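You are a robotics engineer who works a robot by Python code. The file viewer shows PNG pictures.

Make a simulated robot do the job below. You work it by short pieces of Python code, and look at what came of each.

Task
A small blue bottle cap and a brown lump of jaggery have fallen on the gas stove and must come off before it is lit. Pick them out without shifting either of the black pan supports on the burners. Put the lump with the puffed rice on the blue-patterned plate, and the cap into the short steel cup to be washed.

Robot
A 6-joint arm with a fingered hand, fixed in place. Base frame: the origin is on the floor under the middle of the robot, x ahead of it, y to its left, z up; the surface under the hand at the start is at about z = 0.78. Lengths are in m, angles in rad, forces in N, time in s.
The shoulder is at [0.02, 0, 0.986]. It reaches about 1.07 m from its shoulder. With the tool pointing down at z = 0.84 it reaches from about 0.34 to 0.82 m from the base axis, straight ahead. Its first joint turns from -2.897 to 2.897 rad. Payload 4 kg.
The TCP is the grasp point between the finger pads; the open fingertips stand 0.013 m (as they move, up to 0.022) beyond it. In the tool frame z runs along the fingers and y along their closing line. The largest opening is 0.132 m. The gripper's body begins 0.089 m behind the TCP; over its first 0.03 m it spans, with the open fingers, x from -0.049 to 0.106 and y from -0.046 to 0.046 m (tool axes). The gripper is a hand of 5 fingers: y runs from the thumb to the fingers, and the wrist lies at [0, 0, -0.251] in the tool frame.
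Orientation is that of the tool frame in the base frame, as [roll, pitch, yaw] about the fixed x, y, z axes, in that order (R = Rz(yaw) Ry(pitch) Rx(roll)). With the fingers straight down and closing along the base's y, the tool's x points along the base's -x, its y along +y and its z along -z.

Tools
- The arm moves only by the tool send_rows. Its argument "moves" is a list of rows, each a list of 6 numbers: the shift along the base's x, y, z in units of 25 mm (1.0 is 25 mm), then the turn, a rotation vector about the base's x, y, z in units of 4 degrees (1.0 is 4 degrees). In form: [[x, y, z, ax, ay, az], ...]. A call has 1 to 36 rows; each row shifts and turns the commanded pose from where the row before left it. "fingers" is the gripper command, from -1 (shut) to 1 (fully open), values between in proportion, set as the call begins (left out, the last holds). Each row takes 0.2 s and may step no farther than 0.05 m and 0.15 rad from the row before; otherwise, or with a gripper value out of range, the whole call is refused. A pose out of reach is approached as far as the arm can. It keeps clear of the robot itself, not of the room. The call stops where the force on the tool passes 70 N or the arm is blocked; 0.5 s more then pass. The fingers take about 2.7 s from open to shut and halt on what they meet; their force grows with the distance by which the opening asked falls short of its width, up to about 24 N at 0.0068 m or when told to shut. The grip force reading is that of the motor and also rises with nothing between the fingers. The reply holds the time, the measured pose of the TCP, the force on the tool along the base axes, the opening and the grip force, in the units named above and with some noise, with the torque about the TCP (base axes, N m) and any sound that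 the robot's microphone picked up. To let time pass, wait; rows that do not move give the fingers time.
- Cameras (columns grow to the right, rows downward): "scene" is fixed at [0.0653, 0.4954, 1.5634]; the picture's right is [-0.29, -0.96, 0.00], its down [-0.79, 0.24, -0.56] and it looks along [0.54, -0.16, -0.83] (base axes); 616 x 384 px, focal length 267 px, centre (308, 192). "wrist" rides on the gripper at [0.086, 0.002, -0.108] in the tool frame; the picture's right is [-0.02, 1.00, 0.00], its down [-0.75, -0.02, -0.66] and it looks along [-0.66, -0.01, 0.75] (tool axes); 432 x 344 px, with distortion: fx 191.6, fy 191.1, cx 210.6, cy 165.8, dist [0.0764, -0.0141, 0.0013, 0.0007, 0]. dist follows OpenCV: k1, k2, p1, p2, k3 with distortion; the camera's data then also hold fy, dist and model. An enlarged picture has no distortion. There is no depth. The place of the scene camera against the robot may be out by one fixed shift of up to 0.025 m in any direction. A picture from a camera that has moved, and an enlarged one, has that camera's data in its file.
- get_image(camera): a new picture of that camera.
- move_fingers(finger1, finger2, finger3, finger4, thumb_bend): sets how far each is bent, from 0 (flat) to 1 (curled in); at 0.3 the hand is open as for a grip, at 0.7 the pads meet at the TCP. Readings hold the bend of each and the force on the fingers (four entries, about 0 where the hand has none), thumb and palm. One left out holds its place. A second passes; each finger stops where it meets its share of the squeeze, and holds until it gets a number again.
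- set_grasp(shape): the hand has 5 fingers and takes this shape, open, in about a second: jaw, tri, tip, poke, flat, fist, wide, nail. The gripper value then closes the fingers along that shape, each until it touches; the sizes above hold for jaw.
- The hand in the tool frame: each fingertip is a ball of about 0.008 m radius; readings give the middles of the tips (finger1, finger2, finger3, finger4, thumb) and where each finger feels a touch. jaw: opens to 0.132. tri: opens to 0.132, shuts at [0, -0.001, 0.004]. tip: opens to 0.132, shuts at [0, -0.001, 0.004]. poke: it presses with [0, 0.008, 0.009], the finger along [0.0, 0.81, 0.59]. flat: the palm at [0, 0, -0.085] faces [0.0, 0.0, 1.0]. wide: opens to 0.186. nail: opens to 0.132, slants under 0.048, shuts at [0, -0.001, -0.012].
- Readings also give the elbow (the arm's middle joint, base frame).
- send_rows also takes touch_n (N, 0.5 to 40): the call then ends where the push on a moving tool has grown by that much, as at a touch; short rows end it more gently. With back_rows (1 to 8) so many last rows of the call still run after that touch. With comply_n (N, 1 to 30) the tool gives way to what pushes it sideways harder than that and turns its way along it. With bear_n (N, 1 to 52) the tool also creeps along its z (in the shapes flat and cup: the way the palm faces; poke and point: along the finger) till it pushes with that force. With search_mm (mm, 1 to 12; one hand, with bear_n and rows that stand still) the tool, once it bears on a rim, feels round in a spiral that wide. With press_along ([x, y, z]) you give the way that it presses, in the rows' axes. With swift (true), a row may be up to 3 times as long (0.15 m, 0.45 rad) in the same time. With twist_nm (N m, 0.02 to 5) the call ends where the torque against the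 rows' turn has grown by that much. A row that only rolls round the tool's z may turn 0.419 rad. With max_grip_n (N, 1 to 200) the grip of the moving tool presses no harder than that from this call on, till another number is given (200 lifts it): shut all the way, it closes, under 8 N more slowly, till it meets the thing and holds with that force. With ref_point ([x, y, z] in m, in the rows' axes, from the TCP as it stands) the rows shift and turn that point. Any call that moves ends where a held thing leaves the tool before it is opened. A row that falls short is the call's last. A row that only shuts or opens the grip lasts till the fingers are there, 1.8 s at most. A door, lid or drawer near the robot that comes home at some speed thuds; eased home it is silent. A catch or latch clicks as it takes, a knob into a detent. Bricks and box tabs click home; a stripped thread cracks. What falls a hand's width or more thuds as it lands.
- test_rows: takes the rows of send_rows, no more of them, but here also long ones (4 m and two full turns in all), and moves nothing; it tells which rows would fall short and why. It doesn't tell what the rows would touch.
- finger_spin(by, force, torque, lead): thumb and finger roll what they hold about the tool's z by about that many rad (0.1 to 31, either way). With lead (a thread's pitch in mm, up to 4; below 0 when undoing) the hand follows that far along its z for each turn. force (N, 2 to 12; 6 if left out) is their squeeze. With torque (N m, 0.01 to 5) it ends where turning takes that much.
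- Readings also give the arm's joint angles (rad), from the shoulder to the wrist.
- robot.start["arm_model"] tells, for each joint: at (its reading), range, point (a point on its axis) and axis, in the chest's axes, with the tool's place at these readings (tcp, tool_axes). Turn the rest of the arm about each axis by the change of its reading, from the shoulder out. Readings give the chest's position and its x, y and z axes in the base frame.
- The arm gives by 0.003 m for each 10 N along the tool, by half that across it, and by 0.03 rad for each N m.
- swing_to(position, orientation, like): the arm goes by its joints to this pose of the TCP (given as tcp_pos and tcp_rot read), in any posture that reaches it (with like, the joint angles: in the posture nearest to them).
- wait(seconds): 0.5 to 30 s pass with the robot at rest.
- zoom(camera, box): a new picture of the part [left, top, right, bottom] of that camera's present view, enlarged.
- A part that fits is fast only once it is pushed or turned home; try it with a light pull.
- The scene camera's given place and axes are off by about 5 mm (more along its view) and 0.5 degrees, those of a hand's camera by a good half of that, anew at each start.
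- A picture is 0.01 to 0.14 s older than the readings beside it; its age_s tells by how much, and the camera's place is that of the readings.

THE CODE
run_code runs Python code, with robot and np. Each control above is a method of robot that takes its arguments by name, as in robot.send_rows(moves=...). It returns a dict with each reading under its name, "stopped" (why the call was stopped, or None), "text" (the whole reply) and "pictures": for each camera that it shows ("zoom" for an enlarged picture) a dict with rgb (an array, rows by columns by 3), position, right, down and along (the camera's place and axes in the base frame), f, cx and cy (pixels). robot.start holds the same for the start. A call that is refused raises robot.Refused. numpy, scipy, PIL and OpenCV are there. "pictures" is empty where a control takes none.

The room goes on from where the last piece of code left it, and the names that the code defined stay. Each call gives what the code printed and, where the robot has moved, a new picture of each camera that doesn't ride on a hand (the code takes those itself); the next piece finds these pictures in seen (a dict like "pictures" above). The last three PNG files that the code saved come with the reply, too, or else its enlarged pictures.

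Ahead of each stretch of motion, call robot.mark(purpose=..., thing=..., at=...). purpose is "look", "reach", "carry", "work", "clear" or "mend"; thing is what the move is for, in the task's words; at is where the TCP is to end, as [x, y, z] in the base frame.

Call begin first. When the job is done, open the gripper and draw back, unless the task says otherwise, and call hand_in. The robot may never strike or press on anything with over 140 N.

Request:
begin()

```text
The code runs in /workdir/runs/start0.
t: 0.0
tcp_pos: [0.4569, 0.0742, 1.2168]
tcp_rot: [-3.141, 0.002, -3.141]
contact_force: [-0.6, 0.1, 0.2]
moment: [0.02, 0.03, -0.01]
finger_gap: 0.1319
gripper_force: 0.1
shape: jaw
bend: [0.3, 0.3, 0.3, 0.3, 0.3]
finger forces: [0.0, 0.0, 0.0, 0.0, 0.1, 0.0]
fingertips: [[0.035, 0.074, 0.005], [0.012, 0.0741, 0.0046], [-0.012, 0.0748, 0.0054], [-0.0355, 0.0741, 0.0043], [-0.0002, -0.0756, 0.0029]]
joint angles: [-0.169, 0.099, 0.0, 1.491, 0.0, 1.552, -1.401]
elbow: [0.1062, 0.0115, 1.4342]
chest position: [0.0002, 0.0013, 0.9854]
chest axes: [[1.0, 0.0, 0.0], [0.0, 1.0, 0.0], [0.0, 0.0, 1.0]]
at 0 s; pictures: scene
```

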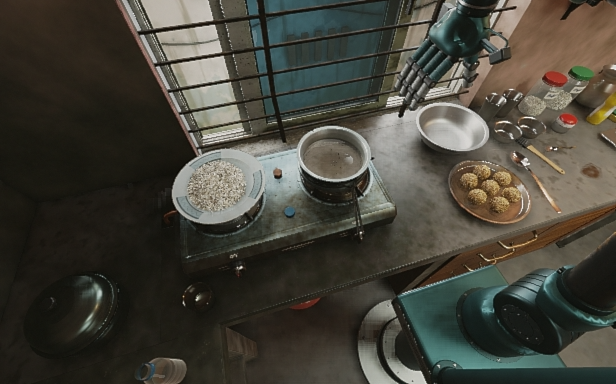

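```python
from PIL import Image
import json
print(robot.start.keys())
print(robot.start['arm_model'])
s=robot.start['pictures']['scene']
print({k:v for k,v in s.items() if k!='rgb'})
z1=robot.zoom(camera='scene',box=[160,110,410,290])
Image.fromarray(z1['pictures']['zoom']['rgb']).save('z1.png')
z2=robot.zoom(camera='scene',box=[440,50,616,180])
Image.fromarray(z2['pictures']['zoom']['rgb']).save('z2.png')
w=robot.get_image(camera='wrist')
Image.fromarray(w['pictures']['wrist']['rgb']).save('w0.png')
print({k:v for k,v in w['pictures']['wrist'].items() if k!='rgb'})
print({k:v for k,v in z1['pictures']['zoom'].items() if k!='rgb'}, z1['pictures']['zoom']['rgb'].shape)
```

```text
dict_keys(['stopped', 'text', 't', 'tcp_pos', 'tcp_rot', 'contact_force', 'moment', 'finger_gap', 'gripper_force', 'shape', 'bend', 'finger forces', 'fingertips', 'joint angles', 'elbow', 'chest position', 'chest axes', 'pictures', 'arm_model'])
{'at': [-0.16877, 0.09913, 0.0, 1.49121, -0.00052, 1.55125, -1.4015], 'range': [[-2.86234, 2.86234], [-1.46608, 2.05949], [0.0, 0.0], [0.03491, 2.56563], [-1.46608, 1.46608], [-2.00713, 2.00713], [-3.00197, 3.00197]], 'point': [[0.02, 0.0, -0.1761], [0.02, 0.0, 0.0], [0.0333, 0.0023, 0.1358], [0.1039, 0.0143, 0.4485], [0.374, 0.0603, 0.4835], [0.4569, 0.0745, 0.4819], [0.4568, 0.0745, 0.4119]], 'axis': [[0.0, 0.0, -1.0], [-0.168, 0.9858, 0.0], [0.0, 0.0, 0.0], [-0.168, 0.9858, 0.0], [-0.0193, -0.0033, -0.9998], [-0.1685, 0.9857, 0.0], [-0.0001, 0.0, -1.0]], 'slides': [False, False, False, False, False, False, False], 'tcp': [0.4568, 0.0745, 0.2305], 'tool_axes': [[-1.0, -0.0001, 0.0001], [-0.0001, 1.0, 0.0], [-0.0001, 0.0, -1.0]]}
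{'position': array([0.0653, 0.4954, 1.5634]), 'right': array([-0.2861, -0.9582,  0.    ]), 'down': array([-0.7941,  0.2371, -0.5597]), 'along': array([ 0.5363, -0.1601, -0.8287]), 'f': 266.8, 'cx': 308.0, 'cy': 192.0, 'age_s': 0.108}
{'position': array([0.3712, 0.076 , 1.3239]), 'right': array([ 1.910e-02,  9.998e-01, -1.000e-04]), 'down': array([ 0.7528, -0.0143,  0.6581]), 'along': array([ 0.658 , -0.0126, -0.7529]), 'f': 191.6, 'cx': 210.6, 'cy': 165.8, 'fy': 191.1, 'dist': array([ 0.0764, -0.0141,  0.0013,  0.0007,  0.    ]), 'model': 'radial', 'age_s': 0.044}
{'position': array([0.0653, 0.4954, 1.5634]), 'right': array([-0.2861, -0.9582,  0.    ]), 'down': array([-0.7941,  0.2371, -0.5597]), 'along': array([ 0.5363, -0.1601, -0.8287]), 'f': 569.1, 'cx': 357.1, 'cy': 174.9, 'age_s': 0.108} (384, 616, 3)
at 0 s; pictures: z1.png, z2.png, w0.png
```

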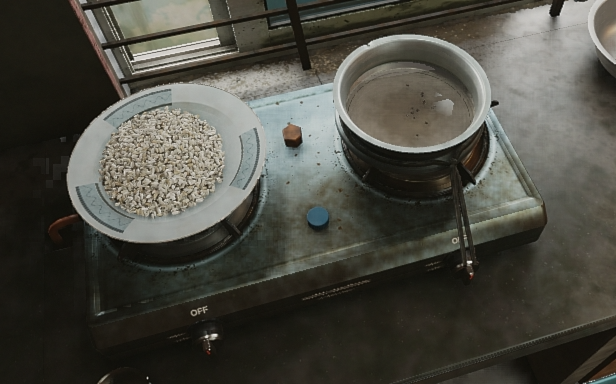

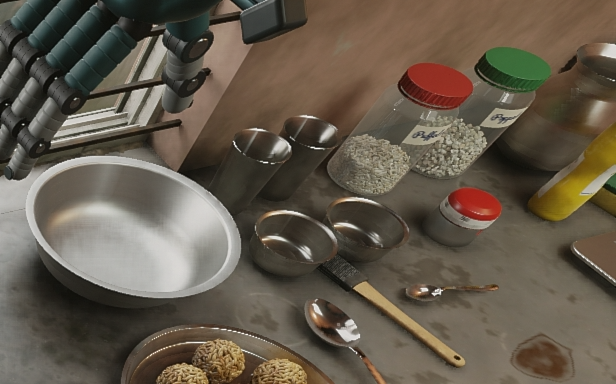

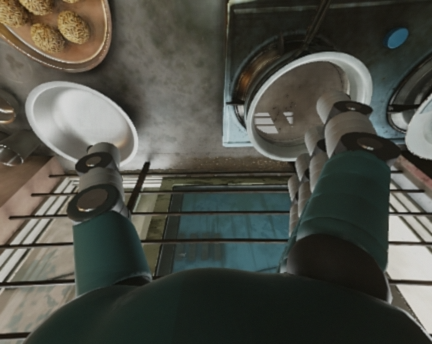

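```python
def zoom(cam,box,name,gamma=1.0):
    r=robot.zoom(camera=cam,box=box)
    p=r['pictures']['zoom']
    im=p['rgb']
    if gamma!=1.0:
        im=(255*(im/255.)**gamma).astype(np.uint8)
    Image.fromarray(im).save(name)
    return p
pa=zoom('scene',[150,260,250,330],'za.png',0.55)
pb=zoom('scene',[0,220,300,384],'zb.png',0.55)
pc=zoom('scene',[235,155,335,225],'zc.png',0.8)
```

```text
at 0 s; pictures: za.png, zb.png, zc.png
```

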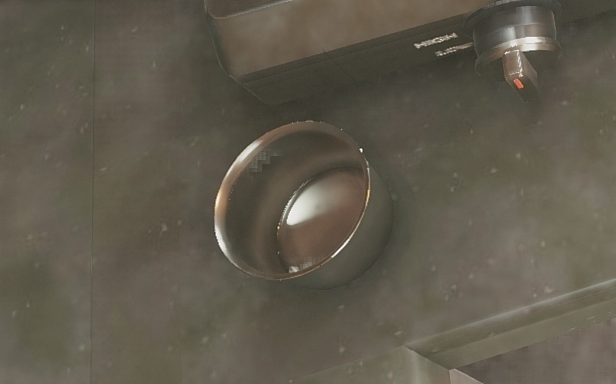

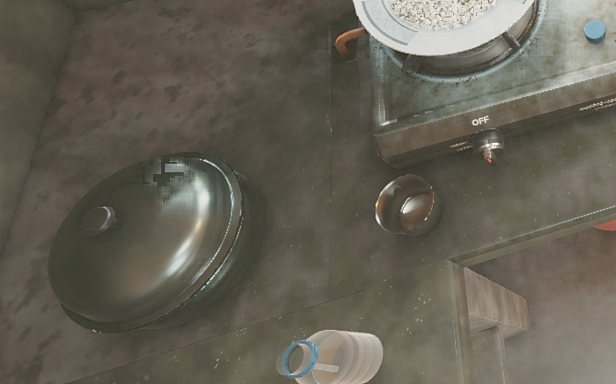

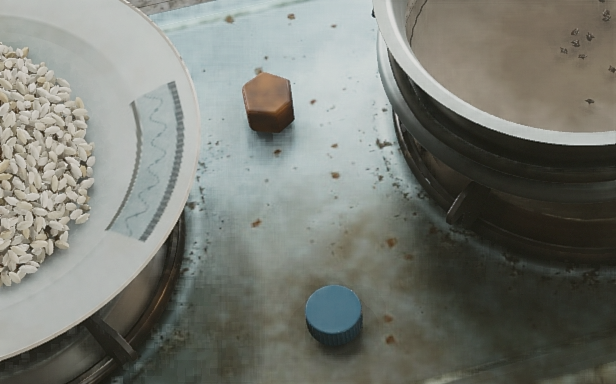

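```python
def ray(p,u,v):
    d=p['along']+p['right']*(u-p['cx'])/p['f']+p['down']*(v-p['cy'])/p.get('fy',p['f'])
    return np.array(p['position']),d/np.linalg.norm(d)
def atz(p,u,v,z):
    o,d=ray(p,u,v); return o+d*(z-o[2])/d[2]
def tri(rs):
    A=np.zeros((3,3));b=np.zeros(3)
    for o,d in rs:
        M=np.eye(3)-np.outer(d,d);A+=M;b+=M@o
    x=np.linalg.solve(A,b)
    return x,[np.linalg.norm((np.eye(3)-np.outer(d,d))@(x-o)) for o,d in rs]
def proj(p,X):
    d=np.array(X)-p['position'];z=d@p['along']
    return np.array([p['cx']+p['f']*(d@p['right'])/z,p['cy']+p.get('fy',p['f'])*(d@p['down'])/z])
pw1=zoom('wrist',[312,0,432,96],'w1.png',0.7)
pw2=zoom('wrist',[210,0,432,177],'w2.png',0.7)
print({k:v for k,v in pw1.items() if k!='rgb'},pw1['rgb'].shape)
print({k:v for k,v in pw2.items() if k!='rgb'})
ps=zoom('scene',[160,110,410,290],'z1.png',0.7)
```

```text
{'position': array([0.3712, 0.076 , 1.3239]), 'right': array([ 1.910e-02,  9.998e-01, -1.000e-04]), 'down': array([ 0.7528, -0.0143,  0.6581]), 'along': array([ 0.658 , -0.0126, -0.7529]), 'f': 713.8, 'cx': -345.9, 'cy': 586.5, 'age_s': 0.044} (343, 432, 3)
{'position': array([0.3712, 0.076 , 1.3239]), 'right': array([ 1.910e-02,  9.998e-01, -1.000e-04]), 'down': array([ 0.7528, -0.0143,  0.6581]), 'along': array([ 0.658 , -0.0126, -0.7529]), 'f': 385.1, 'cx': 8.9, 'cy': 320.3, 'age_s': 0.044}
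at 0 s; pictures: w1.png, w2.png, z1.png
```

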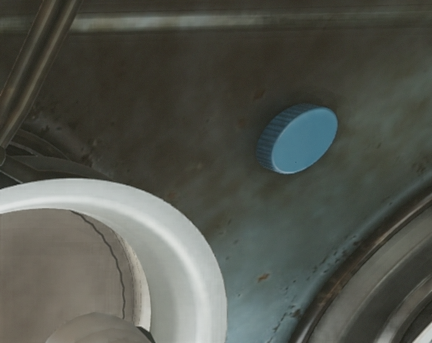

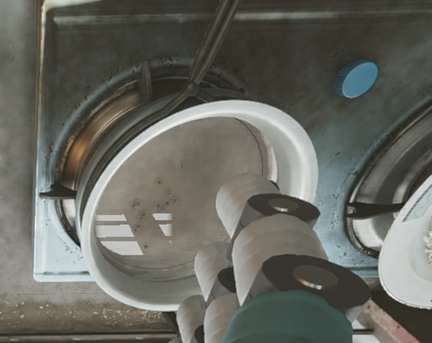

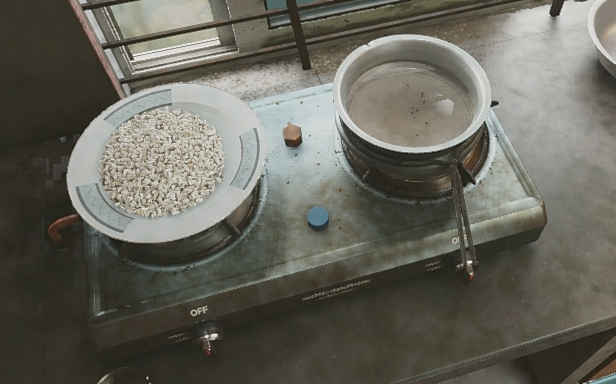

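```python
cap,e=tri([ray(pw1,304.5,140.5),ray(pc,333.5,309)]);print('cap top',cap,e)
# stove back-right corner / pan support tip
print('support tip',tri([ray(pw2,40,195),ray(ps,498,103)]))
print('handle root',tri([ray(pw2,192,90),ray(ps,455,162)]))
for z in [0.84,0.85,0.86,0.87,0.88]:
    print(z,'cap',atz(pc,333.5,309,z).round(4),atz(pw1,304.5,140.5,z).round(4),'lump',atz(pc,267,92,z).round(4))
print('cap dia',np.linalg.norm(atz(pc,306,309,cap[2])-atz(pc,361,309,cap[2])))
from scipy.optimize import least_squares
def circ(p,pts,z):
    P=np.array([atz(p,u,v,z)[:2] for u,v in pts])
    r=least_squares(lambda q:np.linalg.norm(P-q[:2],axis=1)-q[2],[*P.mean(0),0.05])
    return r.x.round(4),np.abs(r.fun).max().round(4)
for z in [0.82,0.83,0.84,0.85]:
    print('cup',z,circ(pa,[(215,222),(240,155),(305,121),(355,142),(370,180),(350,238),(280,279),(232,263)],z))
for z in [0.94,0.96,0.98,1.0,1.02]:
    print('pan',z,circ(ps,[(333,88),(350,55),(400,35),(460,52),(491,98),(470,137),(420,153),(365,137)],z),circ(pw2,[(80,230),(105,165),(165,117),(230,100),(295,118),(318,175),(110,295),(150,309)],z))
for z in [0.9,0.92,0.94,0.96]:
    print('plate',z,circ(ps,[(67,180),(90,125),(140,92),(190,83),(245,103),(266,150),(240,207),(150,243),(90,225)],z))
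```

```text
cap top [0.45582863 0.4322726  0.87191806] [np.float64(0.005615478893390667), np.float64(0.005615478893390614)]
support tip (array([0.56535306, 0.11165561, 0.88468568]), [np.float64(0.005895563554350465), np.float64(0.005895563554350462)])
handle root (array([0.4494862 , 0.2391561 , 0.93415362]), [np.float64(0.0050826055428652905), np.float64(0.005082605542865411)])
0.84 cap [0.4801 0.4313 0.84  ] [0.4564 0.4531 0.84  ] lump [0.6442 0.4323 0.84  ]
0.85 cap [0.4744 0.4322 0.85  ] [0.4547 0.4453 0.85  ] lump [0.6362 0.4332 0.85  ]
0.86 cap [0.4687 0.4331 0.86  ] [0.4529 0.4375 0.86  ] lump [0.6282 0.434  0.86  ]
0.87 cap [0.4629 0.434  0.87  ] [0.4511 0.4298 0.87  ] lump [0.6202 0.4349 0.87  ]
0.88 cap [0.4572 0.4349 0.88  ] [0.4494 0.422  0.88  ] lump [0.6122 0.4358 0.88  ]
cap dia 0.02989981485418463
cup 0.82 (array([0.3105, 0.73  , 0.0366]), np.float64(0.0004))
cup 0.83 (array([0.3072, 0.7269, 0.0361]), np.float64(0.0004))
cup 0.84 (array([0.3039, 0.7237, 0.0356]), np.float64(0.0004))
cup 0.85 (array([0.3006, 0.7206, 0.0351]), np.float64(0.0003))
pan 0.94 (array([0.591 , 0.255 , 0.1149]), np.float64(0.0036)) (array([0.5717, 0.2709, 0.1209]), np.float64(0.0014))
pan 0.96 (array([0.5741, 0.2627, 0.1112]), np.float64(0.0035)) (array([0.5613, 0.2608, 0.1146]), np.float64(0.0013))
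pan 0.98 (array([0.5572, 0.2704, 0.1076]), np.float64(0.0034)) (array([0.5508, 0.2506, 0.1083]), np.float64(0.0012))
pan 1.0 (array([0.5404, 0.2782, 0.1039]), np.float64(0.0033)) (array([0.5404, 0.2405, 0.102 ]), np.float64(0.0012))
pan 1.02 (array([0.5235, 0.2859, 0.1002]), np.float64(0.0032)) (array([0.5299, 0.2303, 0.0957]), np.float64(0.0011))
plate 0.9 (array([0.6042, 0.6176, 0.1407]), np.float64(0.0013))
plate 0.92 (array([0.5879, 0.6139, 0.1364]), np.float64(0.0012))
plate 0.94 (array([0.5717, 0.6102, 0.1322]), np.float64(0.0012))
plate 0.96 (array([0.5554, 0.6065, 0.1279]), np.float64(0.0012))
at 0 s; pictures: none, as the robot has not moved
```

```python
ph=zoom('scene',[370,0,540,120],'zh.png',0.7)
pb=zoom('scene',[130,0,430,190],'zb.png',0.7)
pl=zoom('scene',[255,158,303,188],'zl.png',0.7)
for t in robot.start['fingertips']:
    X=np.array(robot.start['tcp_pos'])+np.diag([-1,1,-1])@np.array(t)
    print(X.round(3),proj(ph,X).round(1))
```

```text
[0.422 0.148 1.212] [203.4 346.8]
[0.445 0.148 1.212] [185.1 324. ]
[0.469 0.149 1.211] [165.4 303. ]
[0.492 0.148 1.213] [149.7 280.5]
[ 4.570e-01 -1.000e-03  1.214e+00] [373.9 270.6]
at 0 s; pictures: zh.png, zb.png, zl.png
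```

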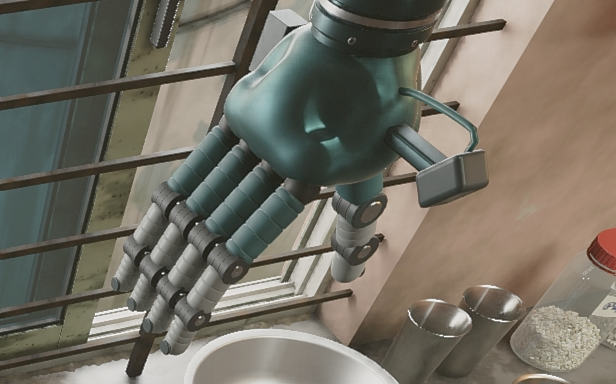

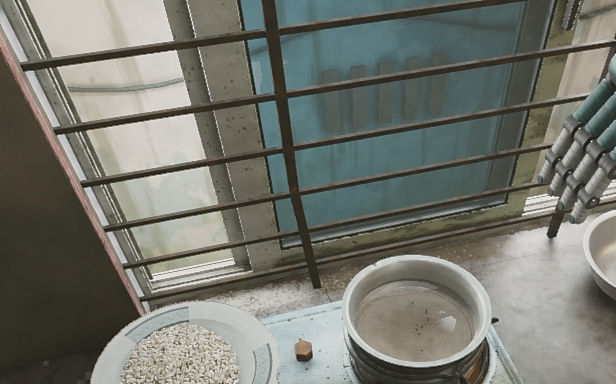

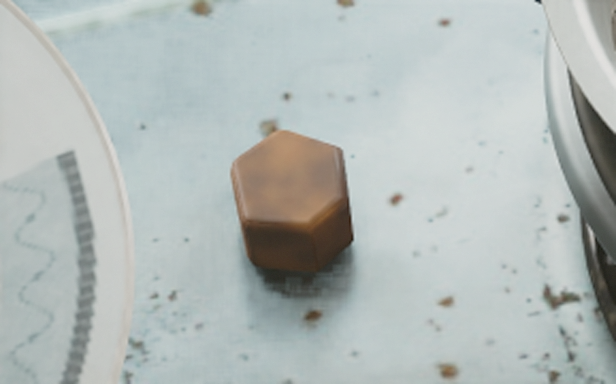

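```python
from scipy.spatial.transform import Rotation as Rot
def adj(p,q):
    R=Rot.from_rotvec(q[3:6]).as_matrix()
    o=dict(p);o['position']=p['position']+q[:3]
    for k in ['right','down','along']:o[k]=R@p[k]
    return o
tips=[np.array(robot.start['tcp_pos'])+np.diag([-1,1,-1])@np.array(t) for t in robot.start['fingertips']]
obs=[(173,345),(153,325),(137,303),(121,282),(347,272)]
pairs=[((pw1,304.5,140.5),(pc,333.5,309)),((pw2,40,195),(ps,498,103)),((pw2,192,90),(ps,455,162))]
def res(q):
    r=[]
    for X,o in zip(tips,obs): r+=list((proj(adj(ph,q),X)-o)/4)
    for (a,b),sg in zip(pairs,[0.002,0.004,0.004]):
        o1,d1=ray(*a);o2,d2=ray(adj(b[0],q),*b[1:]);n=np.cross(d1,d2);n/=np.linalg.norm(n)
        r.append((o1-o2)@n/sg)
    r+=list(q[:3]/0.015)+list(q[3:]/0.006)
    return np.array(r)
sol=least_squares(res,np.zeros(6));Q=sol.x;print(Q.round(4),sol.fun.round(1))
cap,e=tri([ray(pw1,304.5,140.5),ray(adj(pc,Q),333.5,309)]);print('cap top',cap,e)
for z in [0.88,0.89,0.9]:
    print(z,'lump top',atz(adj(pl,Q),290,177,z).round(4),[atz(adj(pl,Q),u,v,z)[:2].round(4) for u,v in [(283,131),(343,150),(346,195),(311,222),(247,219),(233,167)]])
print('bar foot',atz(adj(pb,Q),317,287,0.78),atz(adj(pb,Q),551,236,0.78))
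for z in [0.96,0.97,0.98,0.99,1.0]:
    print('pan',z,circ(adj(ps,Q),[(333,88),(350,55),(400,35),(460,52),(491,98),(470,137),(420,153),(365,137)],z),circ(pw2,[(80,230),(105,165),(165,117),(230,100),(295,118),(318,175),(110,295),(150,309)],z))
for z in [0.92,0.94,0.96]:
    print('plate',z,circ(adj(ps,Q),[(67,180),(90,125),(140,92),(190,83),(245,103),(266,150),(240,207),(150,243),(90,225)],z))
for z in [0.82,0.83,0.84,0.85]:
    print('cup',z,circ(adj(pa,Q),[(215,222),(240,155),(305,121),(355,142),(370,180),(350,238),(280,279),(232,263)],z))
print('plate edge',[atz(pw2,379,255,z).round(3) for z in [0.92,0.94,0.96]])
```

```text
[-0.0056 -0.0174  0.0001 -0.0007 -0.0005 -0.0006] [ 0.1  0.6  0.6 -0.1 -0.1  0.1  0.1 -0.2 -0.4 -0.2  0.1 -0.  -0.5 -0.4
 -1.2  0.  -0.1 -0.1 -0.1]
cap top [0.44837926 0.4171788  0.88623844] [np.float64(0.00011047182496217836), np.float64(0.0001104718249620581)]
0.88 lump top [0.6069 0.4173 0.88  ] [array([0.6221, 0.4156]), array([0.6116, 0.4023]), array([0.5972, 0.405 ]), array([0.5913, 0.4155]), array([0.5969, 0.4307]), array([0.6143, 0.4305])]
0.89 lump top [0.5989 0.4182 0.89  ] [array([0.6139, 0.4165]), array([0.6036, 0.4034]), array([0.5893, 0.4061]), array([0.5835, 0.4164]), array([0.589 , 0.4314]), array([0.6061, 0.4312])]
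0.9 lump top [0.5909 0.4191 0.9   ] [array([0.6057, 0.4174]), array([0.5955, 0.4045]), array([0.5815, 0.4071]), array([0.5758, 0.4173]), array([0.5811, 0.4321]), array([0.598 , 0.4319])]
bar foot [0.82934924 0.34703066 0.78      ] [ 0.83281178 -0.17579268  0.78      ]
pan 0.96 (array([0.5691, 0.2443, 0.1114]), np.float64(0.0035)) (array([0.5613, 0.2608, 0.1146]), np.float64(0.0013))
pan 0.97 (array([0.5607, 0.2482, 0.1095]), np.float64(0.0034)) (array([0.556 , 0.2557, 0.1114]), np.float64(0.0013))
pan 0.98 (array([0.5522, 0.2521, 0.1077]), np.float64(0.0034)) (array([0.5508, 0.2506, 0.1083]), np.float64(0.0012))
pan 0.99 (array([0.5438, 0.2559, 0.1058]), np.float64(0.0033)) (array([0.5456, 0.2455, 0.1051]), np.float64(0.0012))
pan 1.0 (array([0.5353, 0.2598, 0.104 ]), np.float64(0.0033)) (array([0.5404, 0.2405, 0.102 ]), np.float64(0.0012))
plate 0.92 (array([0.5829, 0.5957, 0.1365]), np.float64(0.0013))
plate 0.94 (array([0.5667, 0.592 , 0.1323]), np.float64(0.0013))
plate 0.96 (array([0.5504, 0.5884, 0.128 ]), np.float64(0.0012))
cup 0.82 (array([0.3054, 0.7119, 0.0366]), np.float64(0.0004))
cup 0.83 (array([0.3021, 0.7088, 0.0361]), np.float64(0.0004))
cup 0.84 (array([0.2988, 0.7056, 0.0356]), np.float64(0.0004))
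cup 0.85 (array([0.2955, 0.7025, 0.0351]), np.float64(0.0003))
plate edge [array([0.628, 0.52 , 0.92 ]), array([0.615, 0.498, 0.94 ]), array([0.602, 0.476, 0.96 ])]
at 0 s; pictures: none, as the robot has not moved
```

```python
last=robot.start
def Rof(r): return Rot.from_euler('xyz',r['tcp_rot'])
def Rdown(a):
    # tool z down, closing line (thumb->fingers) at angle a (deg) from base x
    a=np.radians(a);y=np.array([np.cos(a),np.sin(a),0]);z=np.array([0,0,-1.]);x=np.cross(y,z)
    return Rot.from_matrix(np.c_[x,y,z])
def ease(n):
    t=np.linspace(0,1,n+1);return 0.5*(t+ (t-np.sin(2*np.pi*t)/(2*np.pi)))*0.4+0.6*(3*t**2-2*t**3)
def rows_from(P,Rs):
    rows=[]
    for i in range(1,len(P)):
        rows.append([*((P[i]-P[i-1])/0.025),*(np.degrees((Rs[i]*Rs[i-1].inv()).as_rotvec())/4)])
    return [[float(v) for v in r] for r in rows]
def line(p1,R1,n,p0=None,R0=None):
    p0=np.array(last['tcp_pos']) if p0 is None else np.array(p0);R0=Rof(last) if R0 is None else R0
    s=ease(n);rv=(R1*R0.inv()).as_rotvec()
    return rows_from([p0+(np.array(p1)-p0)*k for k in s],[Rot.from_rotvec(rv*k)*R0 for k in s])
def show(r):
    for k in ['stopped','t','tcp_pos','tcp_rot','contact_force','moment','finger_gap','gripper_force','bend','finger forces','fingertips','joint angles']:print(k,r.get(k))
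def send(rows,**k):
    global last
    last=robot.send_rows(moves=rows,**k);print(last['text']);return last
hov=[0.595,0.416,1.035]
rows=line(hov,Rdown(-10),17)
print(np.abs(np.array(rows)).max(0))
print(robot.test_rows(moves=rows)['text'])
robot.mark(purpose='reach',thing='lump of jaggery',at=[0.595,0.418,0.89])
last=robot.set_grasp(shape='tri');print(last['text'])
send(rows,fingers=-0.15)
wA=robot.get_image(camera='wrist')['pictures']['wrist']
Image.fromarray(wA['rgb']).resize((864,688),Image.LANCZOS).save('wA.png')
```

```text
[4.86705186e-01 1.20460415e+00 6.40716892e-01 2.75027213e-03
 1.19648112e-03 2.20343090e+00]
every row is in reach
fingertips at the last pose, as now bent (base frame): [[0.674, 0.438, 1.029], [0.67, 0.415, 1.029], [0.666, 0.392, 1.029], [0.662, 0.369, 1.029], [0.52, 0.43, 1.031]]
t: 0.9
tcp_pos: [0.4569, 0.0742, 1.2168]
tcp_rot: [-3.141, 0.002, -3.141]
contact_force: [-0.1, 0.5, 0.2]
moment: [-0.02, 0.01, -0.03]
finger_gap: 0.132
gripper_force: 0.1
shape: tri
bend: [0.04, 0.3, 0.3, 0.04, 0.27]
finger forces: [0.0, 0.1, 0.1, 0.0, 0.0, 0.0]
fingertips: [[0.0352, 0.1004, -0.0102], [0.012, 0.0741, 0.0046], [-0.012, 0.0748, 0.0054], [-0.0341, 0.0999, -0.0098], [-0.0002, -0.0756, 0.0029]]
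joint angles: [-0.169, 0.099, 0.0, 1.491, -0.002, 1.552, -1.401]
elbow: [0.1062, 0.0115, 1.4342]
chest position: [0.0002, 0.0013, 0.9854]
chest axes: [[1.0, 0.0, 0.0], [0.0, 1.0, 0.0], [0.0, 0.0, 1.0]]
Traceback (most recent call last):
  File "code7", line 30, in <module>
    send(rows,fingers=-0.15)
    ~~~~^^^^^^^^^^^^^^^^^^^^
  File "code7", line 23, in send
    last=robot.send_rows(moves=rows,**k);print(last['text']);return last
Refused: row 8 steps farther than a row can; nothing moved
at 1 s; pictures: scene
```

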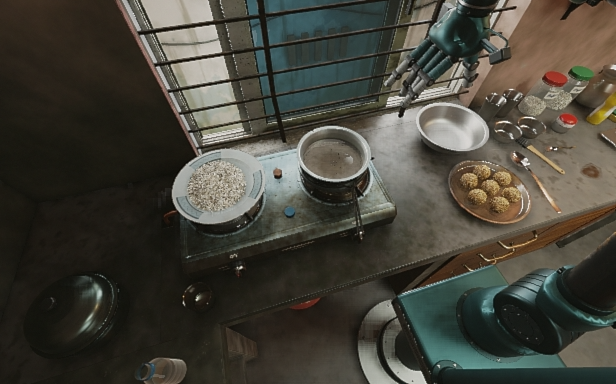

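```python
rows=line(hov,Rdown(-10),19)
print(np.abs(np.array(rows)).max(0))
send(rows,fingers=-0.15)
wA=robot.get_image(camera='wrist')['pictures']['wrist']
Image.fromarray(wA['rgb']).resize((864,688),Image.LANCZOS).save('wA.png')
```

```text
[4.35599061e-01 1.07811556e+00 5.73438880e-01 2.46148180e-03
 1.07084549e-03 1.97206124e+00]
t: 5.2
tcp_pos: [0.5938, 0.4163, 1.0332]
tcp_rot: [-3.14, 0.0, 1.393]
contact_force: [0.0, 0.0, 0.4]
moment: [0.02, -0.01, 0.03]
finger_gap: 0.0565
gripper_force: 0.0
shape: tri
bend: [0.01, 0.53, 0.53, 0.01, 0.53]
finger forces: [0.1, 0.1, 0.0, 0.0, 0.0, 0.0]
fingertips: [[0.0353, 0.1026, -0.0118], [0.0123, 0.0358, 0.0041], [-0.0121, 0.0358, 0.0049], [-0.0343, 0.1017, -0.0127], [-0.0003, -0.0385, 0.0028]]
joint angles: [-0.628, 0.787, 0.0, 0.874, 0.007, 1.482, 0.799]
elbow: [0.3041, 0.2049, 1.2777]
joints allow a turn about the tool's z of: [2.269, -3.84]
chest position: [0.0002, 0.0013, 0.9854]
chest axes: [[1.0, 0.0, 0.0], [0.0, 1.0, 0.0], [0.0, 0.0, 1.0]]
at 5 s; pictures: scene, wA.png
```

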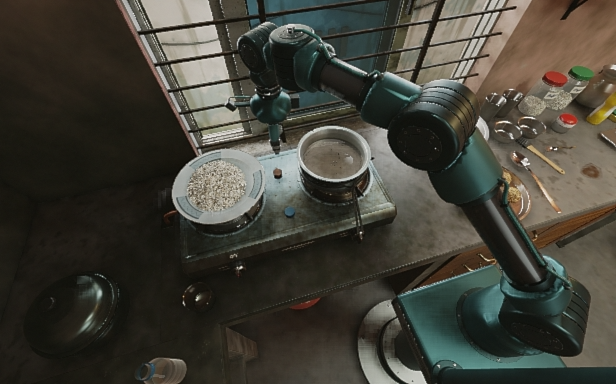

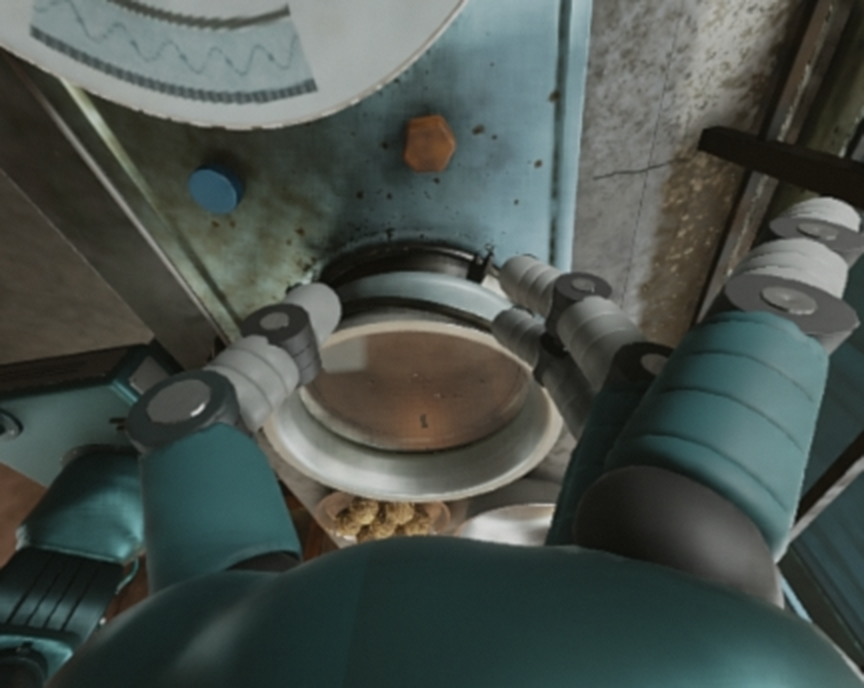

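```python
wl=zoom('wrist',[180,44,252,101],'wl.png',0.8)
wc=zoom('wrist',[72,66,144,123],'wc.png',0.8)
wp=zoom('wrist',[0,0,300,239],'wp.png',0.8)
for p in (wl,wc,wp):print({k:v for k,v in p.items() if k!='rgb'},p['rgb'].shape)
```

```text
{'position': array([0.6115, 0.5   , 1.1415]), 'right': array([ 0.9805, -0.1965, -0.0018]), 'down': array([-0.1464, -0.7365,  0.6604]), 'along': array([-0.1312, -0.6472, -0.751 ]), 'f': 1161.2, 'cx': 183.7, 'cy': 727.3, 'age_s': 0.043} (343, 432, 3)
{'position': array([0.6115, 0.5   , 1.1415]), 'right': array([ 0.9805, -0.1965, -0.0018]), 'down': array([-0.1464, -0.7365,  0.6604]), 'along': array([-0.1312, -0.6472, -0.751 ]), 'f': 1170.4, 'cx': 823.8, 'cy': 597.0, 'age_s': 0.043} (343, 432, 3)
{'position': array([0.6115, 0.5   , 1.1415]), 'right': array([ 0.9805, -0.1965, -0.0018]), 'down': array([-0.1464, -0.7365,  0.6604]), 'along': array([-0.1312, -0.6472, -0.751 ]), 'f': 284.7, 'cx': 297.7, 'cy': 235.8, 'age_s': 0.043} (343, 432, 3)
at 5 s; pictures: wl.png, wc.png, wp.png
```

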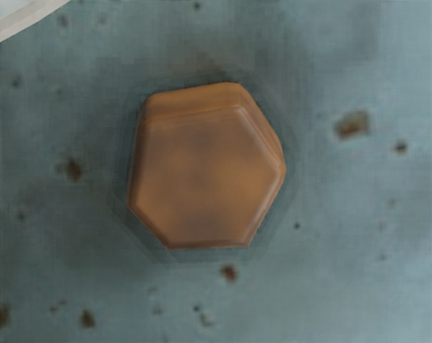

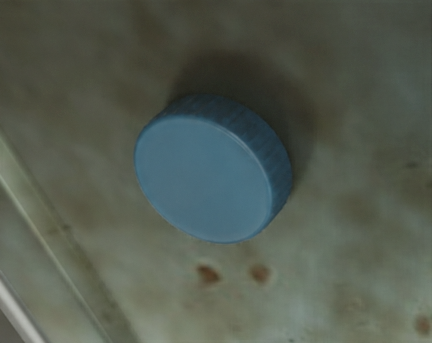

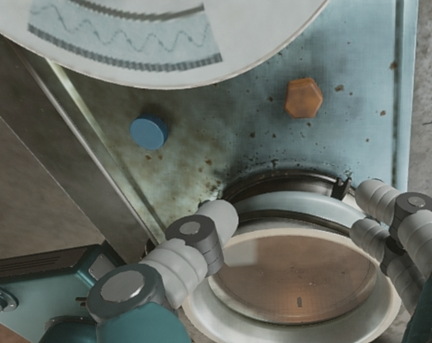

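```python
PL,PC,PS,PA=adj(pl,Q),adj(pc,Q),adj(ps,Q),adj(pa,Q)
print('cap w-w',tri([ray(pw1,304.5,140.5),ray(wc,203,179)]))
print('cap w-s',tri([ray(PC,333.5,309),ray(wc,203,179)]))
sv=[(283,131),(343,150),(346,195),(311,222),(247,219),(233,167)]
wv=[(284,171),(247,246),(168,248),(129,203),(141,127),(241,108)]
V=[]
for a,b in zip(sv,wv):
    x,e=tri([ray(PL,*a),ray(wl,*b)]);V.append(x);print(x.round(4),np.round(e,4))
print(np.mean(V,0))
for a,b in [((396,199),(228,272)),((313,316),(72,168)),((268,127),(352,124)),((287,96),(401,148)),((446,301),(87,319))]:
    print('spot',tri([ray(PL,*a),ray(wl,*b)]))
for a,b in [((391,243),(260,273)),((390,339),(207,274))]:
    print('spot?',tri([ray(PC,*a),ray(wc,*b)]))
rim=[(0,35),(40,60),(90,79),(150,89),(200,86),(250,69),(290,43),(326,3)]
for z in [0.94,0.95,0.96,0.97]:
    print('plate',z,circ(wp,rim,z),circ(PS,[(67,180),(90,125),(140,92),(190,83),(245,103),(266,150),(240,207),(150,243),(90,225)],z))
for z in [0.97,0.98,0.99]:
    print('pan near edge',z,atz(wp,290,221,z).round(4),atz(wp,240,228,z).round(4),atz(wp,350,236,z).round(4))
```

```text
cap w-w (array([0.45016748, 0.42476188, 0.87622807]), [np.float64(0.0001740691919635592), np.float64(0.0001740691919636867)])
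cap w-s (array([0.4518631 , 0.42082432, 0.87837903]), [np.float64(0.0043705951470485675), np.float64(0.004370595147048577)])
[0.6183 0.42   0.8822] [0.0043 0.0043]
[0.6082 0.4064 0.8816] [0.0041 0.0041]
[0.5914 0.4099 0.8846] [0.0046 0.0046]
[0.5852 0.4206 0.8853] [0.0048 0.0048]
[0.5908 0.4352 0.8859] [0.0041 0.0041]
[0.6111 0.4342 0.8821] [0.0037 0.0037]
[0.60083305 0.42102759 0.88364616]
spot (array([0.60257405, 0.39515719, 0.8640388 ]), [np.float64(0.004213785192398507), np.float64(0.004213785192398476)])
spot (array([0.57209101, 0.42476192, 0.86495627]), [np.float64(0.0044060429407182435), np.float64(0.004406042940718348)])
spot (array([0.63447925, 0.4218566 , 0.86565383]), [np.float64(0.004248276281697235), np.float64(0.004248276281697088)])
spot (array([0.64491562, 0.41438915, 0.863567  ]), [np.float64(0.00417388635818835), np.float64(0.004173886358188258)])
spot (array([0.5668839 , 0.39096007, 0.86454314]), [np.float64(0.004137196186886293), np.float64(0.00413719618688623)])
spot? (array([0.46619222, 0.39379899, 0.900123  ]), [np.float64(0.015292183353160335), np.float64(0.015292183353160285)])
spot? (array([0.43203101, 0.39491716, 0.86577236]), [np.float64(0.004256118868630219), np.float64(0.004256118868630292)])
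plate 0.94 (array([0.5434, 0.6079, 0.1437]), np.float64(0.0011)) (array([0.5667, 0.592 , 0.1323]), np.float64(0.0013))
plate 0.95 (array([0.5468, 0.6026, 0.1365]), np.float64(0.001)) (array([0.5585, 0.5902, 0.1301]), np.float64(0.0012))
plate 0.96 (array([0.5501, 0.5972, 0.1294]), np.float64(0.001)) (array([0.5504, 0.5884, 0.128 ]), np.float64(0.0012))
plate 0.97 (array([0.5535, 0.5918, 0.1223]), np.float64(0.0009)) (array([0.5423, 0.5865, 0.1259]), np.float64(0.0012))
pan near edge 0.97 [0.5787 0.3682 0.97  ] [0.5388 0.369  0.97  ] [0.6226 0.3438 0.97  ]
pan near edge 0.98 [0.5806 0.3759 0.98  ] [0.543  0.3766 0.98  ] [0.622  0.3529 0.98  ]
pan near edge 0.99 [0.5825 0.3836 0.99  ] [0.5473 0.3843 0.99  ] [0.6213 0.362  0.99  ]
at 5 s; pictures: none, as the robot has not moved
```

```python
rA=dict(last)
sf=zoom('scene',[225,90,335,160],'sf.png',0.6)
wf=zoom('wrist',[125,100,295,235],'wf.png',0.7)
TA=[np.array(rA['tcp_pos'])+Rof(rA).apply(t) for t in rA['fingertips']]
for X in TA: print(X.round(4),proj(adj(sf,Q),X).round(1),proj(wf,X).round(1))
im=Image.open('wf.png').resize((864,686),Image.LANCZOS);im.save('wf.png')
```

```text
[0.701  0.4329 1.0448] [197.5 130.2] [693.   38.1]
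[0.6312 0.4221 1.029 ] [248.2 236.5] [346.6  94.3]
[0.6269 0.3981 1.0282] [295.4 233.9] [333.8 161. ]
[0.6879 0.3646 1.0457] [327.8 120.3] [550.7 250.5]
[0.5558 0.4228 1.0305] [278.4 338.5] [ 81.  138.5]
at 5 s; pictures: sf.png, wf.png
```

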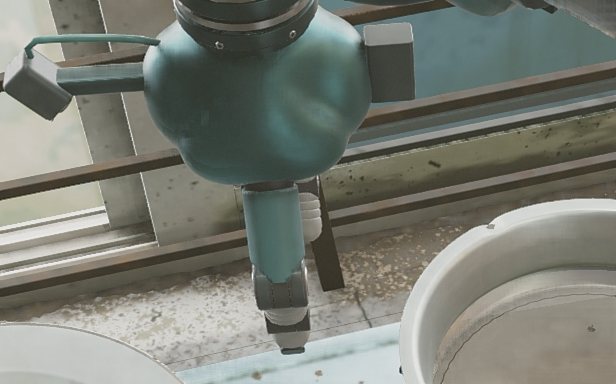

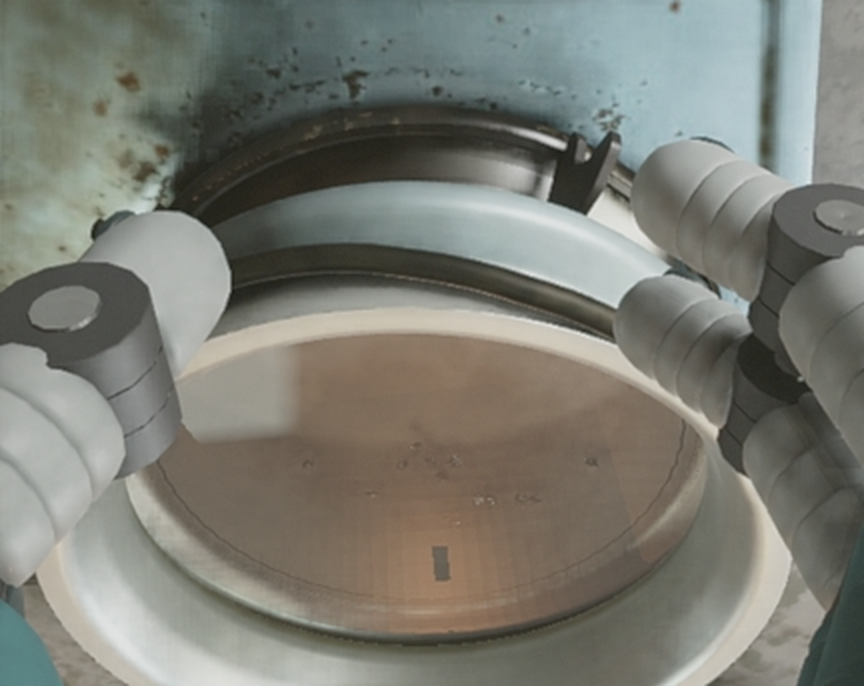

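```python
R0=Rof(robot.start);RA=Rof(rA)
def adjw(p,q,R): return adj(p,np.r_[R.apply(q[:3]),R.apply(q[3:])])
pairsA=list(zip(sv,wv))+[((396,199),(228,272)),((313,316),(72,168)),((268,127),(352,124)),((287,96),(401,148)),((446,301),(87,319))]
def dist(r1,r2):
    n=np.cross(r1[1],r2[1]);n/=np.linalg.norm(n);return (r1[0]-r2[0])@n
def res(x):
    q,w=x[:6],x[6:12];r=[]
    for X,o in zip(tips,obs): r+=list((proj(adj(ph,q),X)-o)/5)
    r+=list((proj(adj(sf,q),TA[4])-(291,335))/4)
    for i,o in [(1,(344,97.5)),(2,(332,162.5)),(4,(83,137.5))]: r+=list((proj(adjw(wf,w,RA),TA[i])-o)/3)
    for (a,b),sg in zip(pairs[1:],[0.004,0.004]):
        r.append(dist(ray(adjw(a[0],w,R0),*a[1:]),ray(adj(b[0],q),*b[1:]))/sg)
    for a,b in pairsA: r.append(dist(ray(adj(pl,q),*a),ray(adjw(wl,w,RA),*b))/0.002)
    r.append(dist(ray(adj(pc,q),390,339),ray(adjw(wc,w,RA),207,274))/0.001)
    C=x[12:15]
    r+=list((proj(adj(pc,q),C)-(333.5,309))/2)+list((proj(adjw(wc,w,RA),C)-(203,179))/4)+list((proj(adjw(pw1,w,R0),C)-(304.5,140.5))/3)
    r+=list(q[:3]/0.015)+list(q[3:]/0.007)+list(w[:3]/0.002)+list(w[3:]/0.005)
    return np.array(r)
sol=least_squares(res,np.r_[np.zeros(12),0.45,0.42,0.876]);Q=sol.x[:6];W=sol.x[6:12];CAP=sol.x[12:]
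print(Q.round(4),W.round(4),CAP.round(4));print(sol.fun.round(1))
PL,PC,PS,PA=adj(pl,Q),adj(pc,Q),adj(ps,Q),adj(pa,Q);WL=adjw(wl,W,RA);WP=adjw(wp,W,RA);WC=adjw(wc,W,RA)
XX=np.array([tri([ray(PL,*a),ray(WL,*b)])[0] for a,b in pairsA]);print(XX.round(4),XX[:6].mean(0))
print('spot',tri([ray(PC,390,339),ray(WC,207,274)]))
for z in [0.95,0.955,0.96,0.965]:
    print('plate',z,circ(WP,rim,z),circ(PS,[(67,180),(90,125),(140,92),(190,83),(245,103),(266,150),(240,207),(150,243),(90,225)],z))
for z in [0.96,0.97,0.98]:
    print('pan',z,circ(PS,[(333,88),(350,55),(400,35),(460,52),(491,98),(470,137),(420,153),(365,137)],z),circ(adjw(pw2,W,R0),[(80,230),(105,165),(165,117),(230,100),(295,118),(318,175),(110,295),(150,309)],z),atz(WP,290,221,z).round(4))
```

```text
[-0.0139 -0.0117  0.0095  0.0034  0.0009  0.001 ] [ 0.0009  0.0003 -0.0005  0.0014 -0.0014 -0.0007] [0.4498 0.4248 0.8762]
[ 0.2  0.3  0.7 -0.2  0.2  0.1  0.5 -0.1 -0.7 -0.2  0.6 -0.4  0.4 -0.6
  0.2 -0.3 -0.5  0.5 -0.1 -0.6 -0.2 -0.  -0.5 -0.6  0.1  0.6 -0.1 -0.1
 -0.  -0.  -0.   0.  -0.   0.1 -0.   0.1 -0.   0.2 -0.9 -0.8  0.6  0.5
  0.1  0.1  0.5  0.1 -0.3  0.3 -0.3 -0.1]
[[0.6174 0.4248 0.8828]
 [0.6073 0.4111 0.8823]
 [0.5906 0.4145 0.8848]
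 [0.5844 0.4251 0.8851]
 [0.59   0.4398 0.8854]
 [0.6103 0.4389 0.8821]
 [0.6016 0.3998 0.8644]
 [0.5712 0.4292 0.864 ]
 [0.6335 0.4267 0.8663]
 [0.6437 0.4193 0.8648]
 [0.5659 0.3953 0.8642]] [0.5999903  0.42569529 0.88375913]
spot (array([0.42987962, 0.39863405, 0.86360411]), [np.float64(6.190890142839882e-06), np.float64(6.190890142833275e-06)])
plate 0.95 (array([0.5466, 0.6036, 0.1371]), np.float64(0.001)) (array([0.5565, 0.601 , 0.132 ]), np.float64(0.001))
plate 0.955 (array([0.5483, 0.6009, 0.1335]), np.float64(0.001)) (array([0.5525, 0.6001, 0.131 ]), np.float64(0.001))
plate 0.96 (array([0.55  , 0.5982, 0.1299]), np.float64(0.001)) (array([0.5484, 0.5991, 0.1299]), np.float64(0.001))
plate 0.965 (array([0.5517, 0.5956, 0.1264]), np.float64(0.0009)) (array([0.5444, 0.5982, 0.1289]), np.float64(0.001))
pan 0.96 (array([0.5667, 0.2505, 0.1126]), np.float64(0.0037)) (array([0.561 , 0.2609, 0.1147]), np.float64(0.0013)) [0.5769 0.3606 0.96  ]
pan 0.97 (array([0.5583, 0.2543, 0.1108]), np.float64(0.0037)) (array([0.5558, 0.2558, 0.1116]), np.float64(0.0012)) [0.5788 0.3683 0.97  ]
pan 0.98 (array([0.5499, 0.2581, 0.109 ]), np.float64(0.0036)) (array([0.5506, 0.2508, 0.1084]), np.float64(0.0012)) [0.5808 0.376  0.98  ]
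at 5 s; pictures: none, as the robot has not moved
```

```python
robot.mark(purpose='reach',thing='lump of jaggery',at=[0.6003,0.4262,0.881])
p0=np.array(last['tcp_pos']);p1=np.array([0.6005,0.4262,0.881])
n=11;s=ease(n);sxy=np.clip(s/0.4,0,1);sxy=3*sxy**2-2*sxy**3
Ra=Rof(last);rv=(Rdown(-15)*Ra.inv()).as_rotvec()
P=[np.r_[p0[:2]+(p1-p0)[:2]*a,p0[2]+(p1-p0)[2]*b] for a,b in zip(sxy,s)]
rows=rows_from(P,[Rot.from_rotvec(rv*a)*Ra for a in sxy])
send(rows)
def wshot(name,gamma=0.8):
    p=robot.get_image(camera='wrist')['pictures']['wrist']
    Image.fromarray((255*(p['rgb']/255.)**gamma).astype(np.uint8)).resize((864,688),Image.LANCZOS).save(name);return p
wB=wshot('wB.png')
sB=zoom('scene',[200,120,380,232],'sB.png',0.7)
```

```text
t: 7.7
tcp_pos: [0.6007, 0.4265, 0.881]
tcp_rot: [3.14, -0.001, 1.314]
contact_force: [-0.2, 0.0, 0.2]
moment: [0.0, 0.03, 0.0]
finger_gap: 0.0565
gripper_force: 0.0
shape: tri
bend: [0.01, 0.53, 0.53, 0.01, 0.53]
finger forces: [0.1, 0.0, 0.1, 0.0, 0.0, 0.0]
fingertips: [[0.0353, 0.1026, -0.0118], [0.0123, 0.0358, 0.0041], [-0.0121, 0.0358, 0.0049], [-0.0343, 0.1017, -0.0127], [-0.0003, -0.0385, 0.0028]]
joint angles: [-0.634, 0.887, 0.0, 1.103, 0.003, 1.152, 0.888]
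elbow: [0.3232, 0.2267, 1.2422]
joints allow a turn about the tool's z of: [2.094, -3.84]
chest position: [0.0002, 0.0013, 0.9854]
chest axes: [[1.0, 0.0, 0.0], [0.0, 1.0, 0.0], [0.0, 0.0, 1.0]]
at 8 s; pictures: scene, wB.png, sB.png
```

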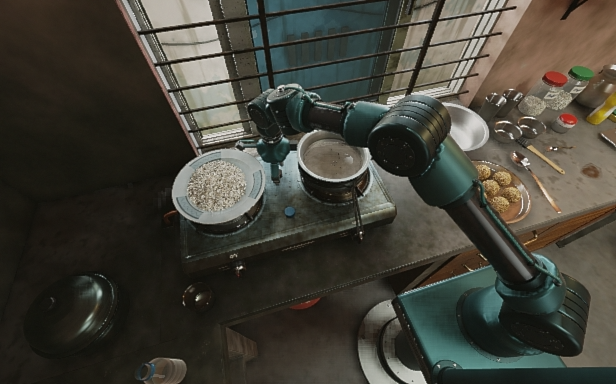

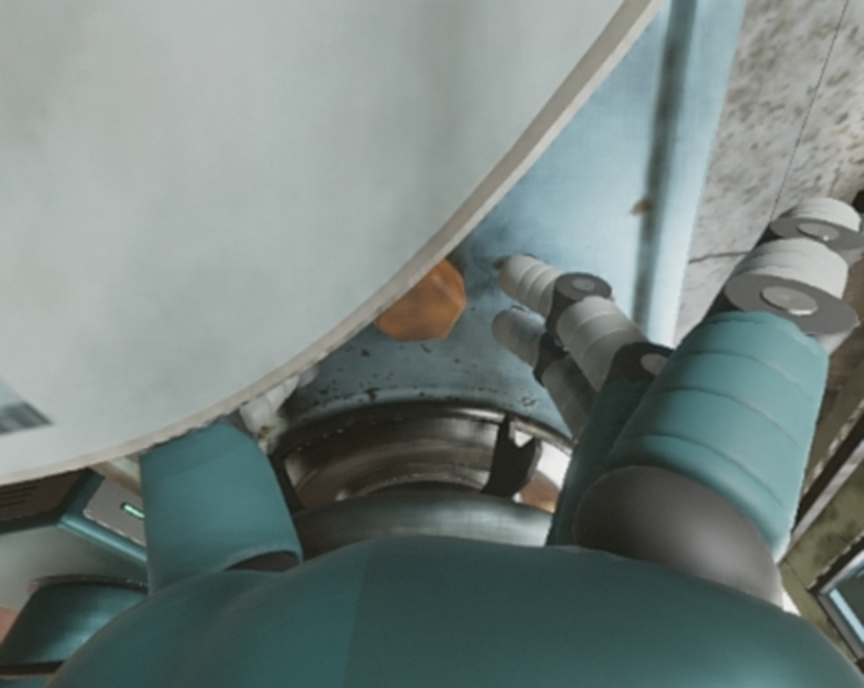

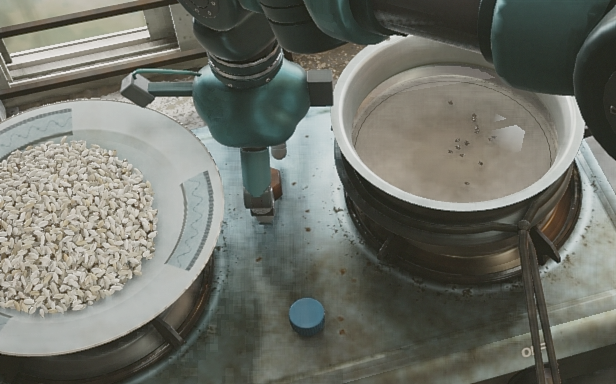

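```python
import cv2
def und(p,u,v):
    K=np.array([[p['f'],0,p['cx']],[0,p['fy'],p['cy']],[0,0,1]])
    n=cv2.undistortPoints(np.array([[[u,v]]],float),K,np.array(p['dist']))[0,0]
    return n[0]*p['f']+p['cx'],n[1]*p['fy']+p['cy']
WB=adjw(wB,W,Rof(last))
for u,v in [(466,300),(445,338),(395,340),(376,320)]:
    print(atz(WB,*und(wB,u/2,v/2),0.884).round(4))
send([[0]*6]*2,fingers=-1,max_grip_n=8)
wC=wshot('wC.png')
```

```text
[0.6181 0.4294 0.884 ]
[0.607  0.4141 0.884 ]
[0.5886 0.4183 0.884 ]
[0.5851 0.4295 0.884 ]
t: 10.0
tcp_pos: [0.6007, 0.4264, 0.8812]
tcp_rot: [3.14, -0.001, 1.314]
contact_force: [0.1, -0.2, 0.1]
mean force: [-0.01, 0.02, 0.2]
moment: [0.02, -0.01, 0.03]
finger_gap: 0.0238
gripper_force: 5.4
shape: tri
bend: [0.14, 0.63, 0.64, 0.14, 0.62]
finger forces: [0.1, 3.0, 2.8, 0.0, 5.8, 0.0]
fingertips: [[0.0348, 0.0903, -0.0018], [0.0122, 0.019, 0.0065], [-0.0122, 0.0189, 0.005], [-0.0351, 0.09, -0.0023], [0.0, -0.0229, 0.003]]
touch: [-, [0.0067, 0.0149, 0.0048], [-0.0095, 0.0126, 0.0053], -, [-0.0011, -0.0155, 0.0033]]
joint angles: [-0.634, 0.885, 0.0, 1.103, 0.003, 1.152, 0.887]
elbow: [0.3232, 0.2267, 1.2422]
joints allow a turn about the tool's z of: [2.094, -3.84]
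chest position: [0.0002, 0.0013, 0.9854]
chest axes: [[1.0, 0.0, 0.0], [0.0, 1.0, 0.0], [0.0, 0.0, 1.0]]
at 10 s; pictures: scene, wC.png
```

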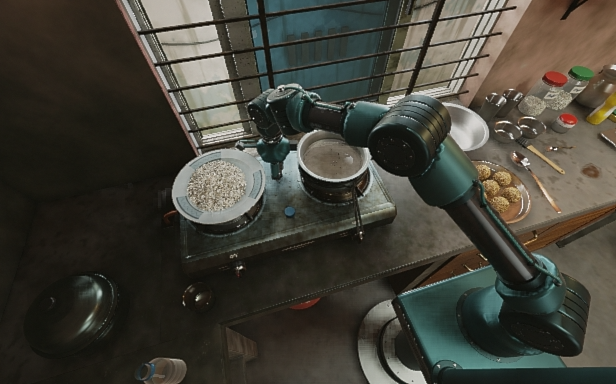

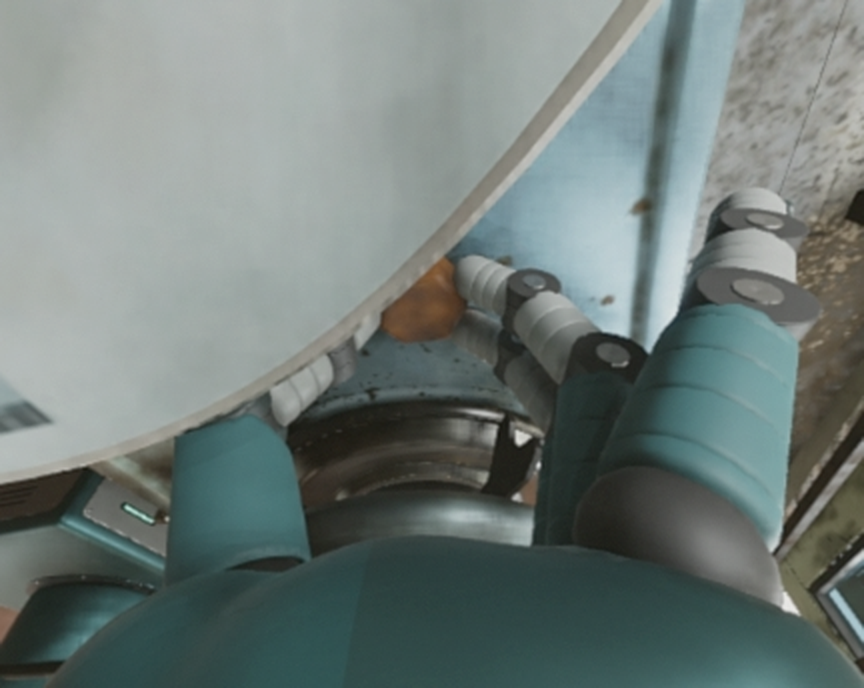

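```python
sp=zoom('scene',[160,145,280,230],'sp.png',0.9);SP=adj(sp,Q)
for z in [0.93,0.94,0.95,0.96]:
    print(z,circ(PS,[(102,170),(115,130),(160,108),(205,120),(224,160),(205,198),(155,217),(112,203)],z))
for tgt in [(0.535,0.585,1.01),(0.525,0.585,1.01),(0.525,0.58,1.0),(0.549,0.599,1.0)]:
    d=(np.array(tgt)-last['tcp_pos'])/0.025
    print(tgt,robot.test_rows(moves=[[*map(float,d),0,0,0]])['text'])
```

```text
0.93 (array([0.5696, 0.6135, 0.0896]), np.float64(0.0079))
0.94 (array([0.5616, 0.6115, 0.0882]), np.float64(0.0077))
0.95 (array([0.5535, 0.6094, 0.0868]), np.float64(0.0076))
0.96 (array([0.5455, 0.6074, 0.0854]), np.float64(0.0075))
(0.535, 0.585, 1.01) would fall short: row 1 (row 1: the arm is stretched; short by 0.019 m and 0.0 rad; no clear posture reaches the last pose from here; it does with the tool turned by [0.506, -0.14, 0.0] rad about the base axes)
fingertips at the last pose, as now bent (base frame): [[0.632, 0.596, 1.013], [0.557, 0.592, 1.005], [0.551, 0.568, 1.006], [0.614, 0.528, 1.013], [0.514, 0.591, 1.008]]
(0.525, 0.585, 1.01) would fall short: row 1 (row 1: the arm is stretched; short by 0.009 m and 0.0 rad; no clear posture reaches the last pose from here; it does with the tool turned by [0.506, -0.14, 0.0] rad about the base axes)
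fingertips at the last pose, as now bent (base frame): [[0.622, 0.596, 1.013], [0.547, 0.592, 1.005], [0.541, 0.568, 1.006], [0.604, 0.528, 1.013], [0.504, 0.591, 1.008]]
(0.525, 0.58, 1.0) every row is in reach
fingertips at the last pose, as now bent (base frame): [[0.622, 0.591, 1.003], [0.547, 0.587, 0.995], [0.541, 0.563, 0.996], [0.604, 0.523, 1.003], [0.504, 0.586, 0.998]]
(0.549, 0.599, 1.0) would fall short: row 1 (row 1: the arm is stretched; short by 0.045 m and 0.0 rad; no clear posture reaches the last pose from here; it does with the tool turned by [0.506, -0.14, 0.0] rad about the base axes)
fingertips at the last pose, as now bent (base frame): [[0.646, 0.61, 1.003], [0.571, 0.606, 0.995], [0.565, 0.582, 0.996], [0.628, 0.542, 1.003], [0.528, 0.605, 0.998]]
at 10 s; pictures: scene, sp.png
```

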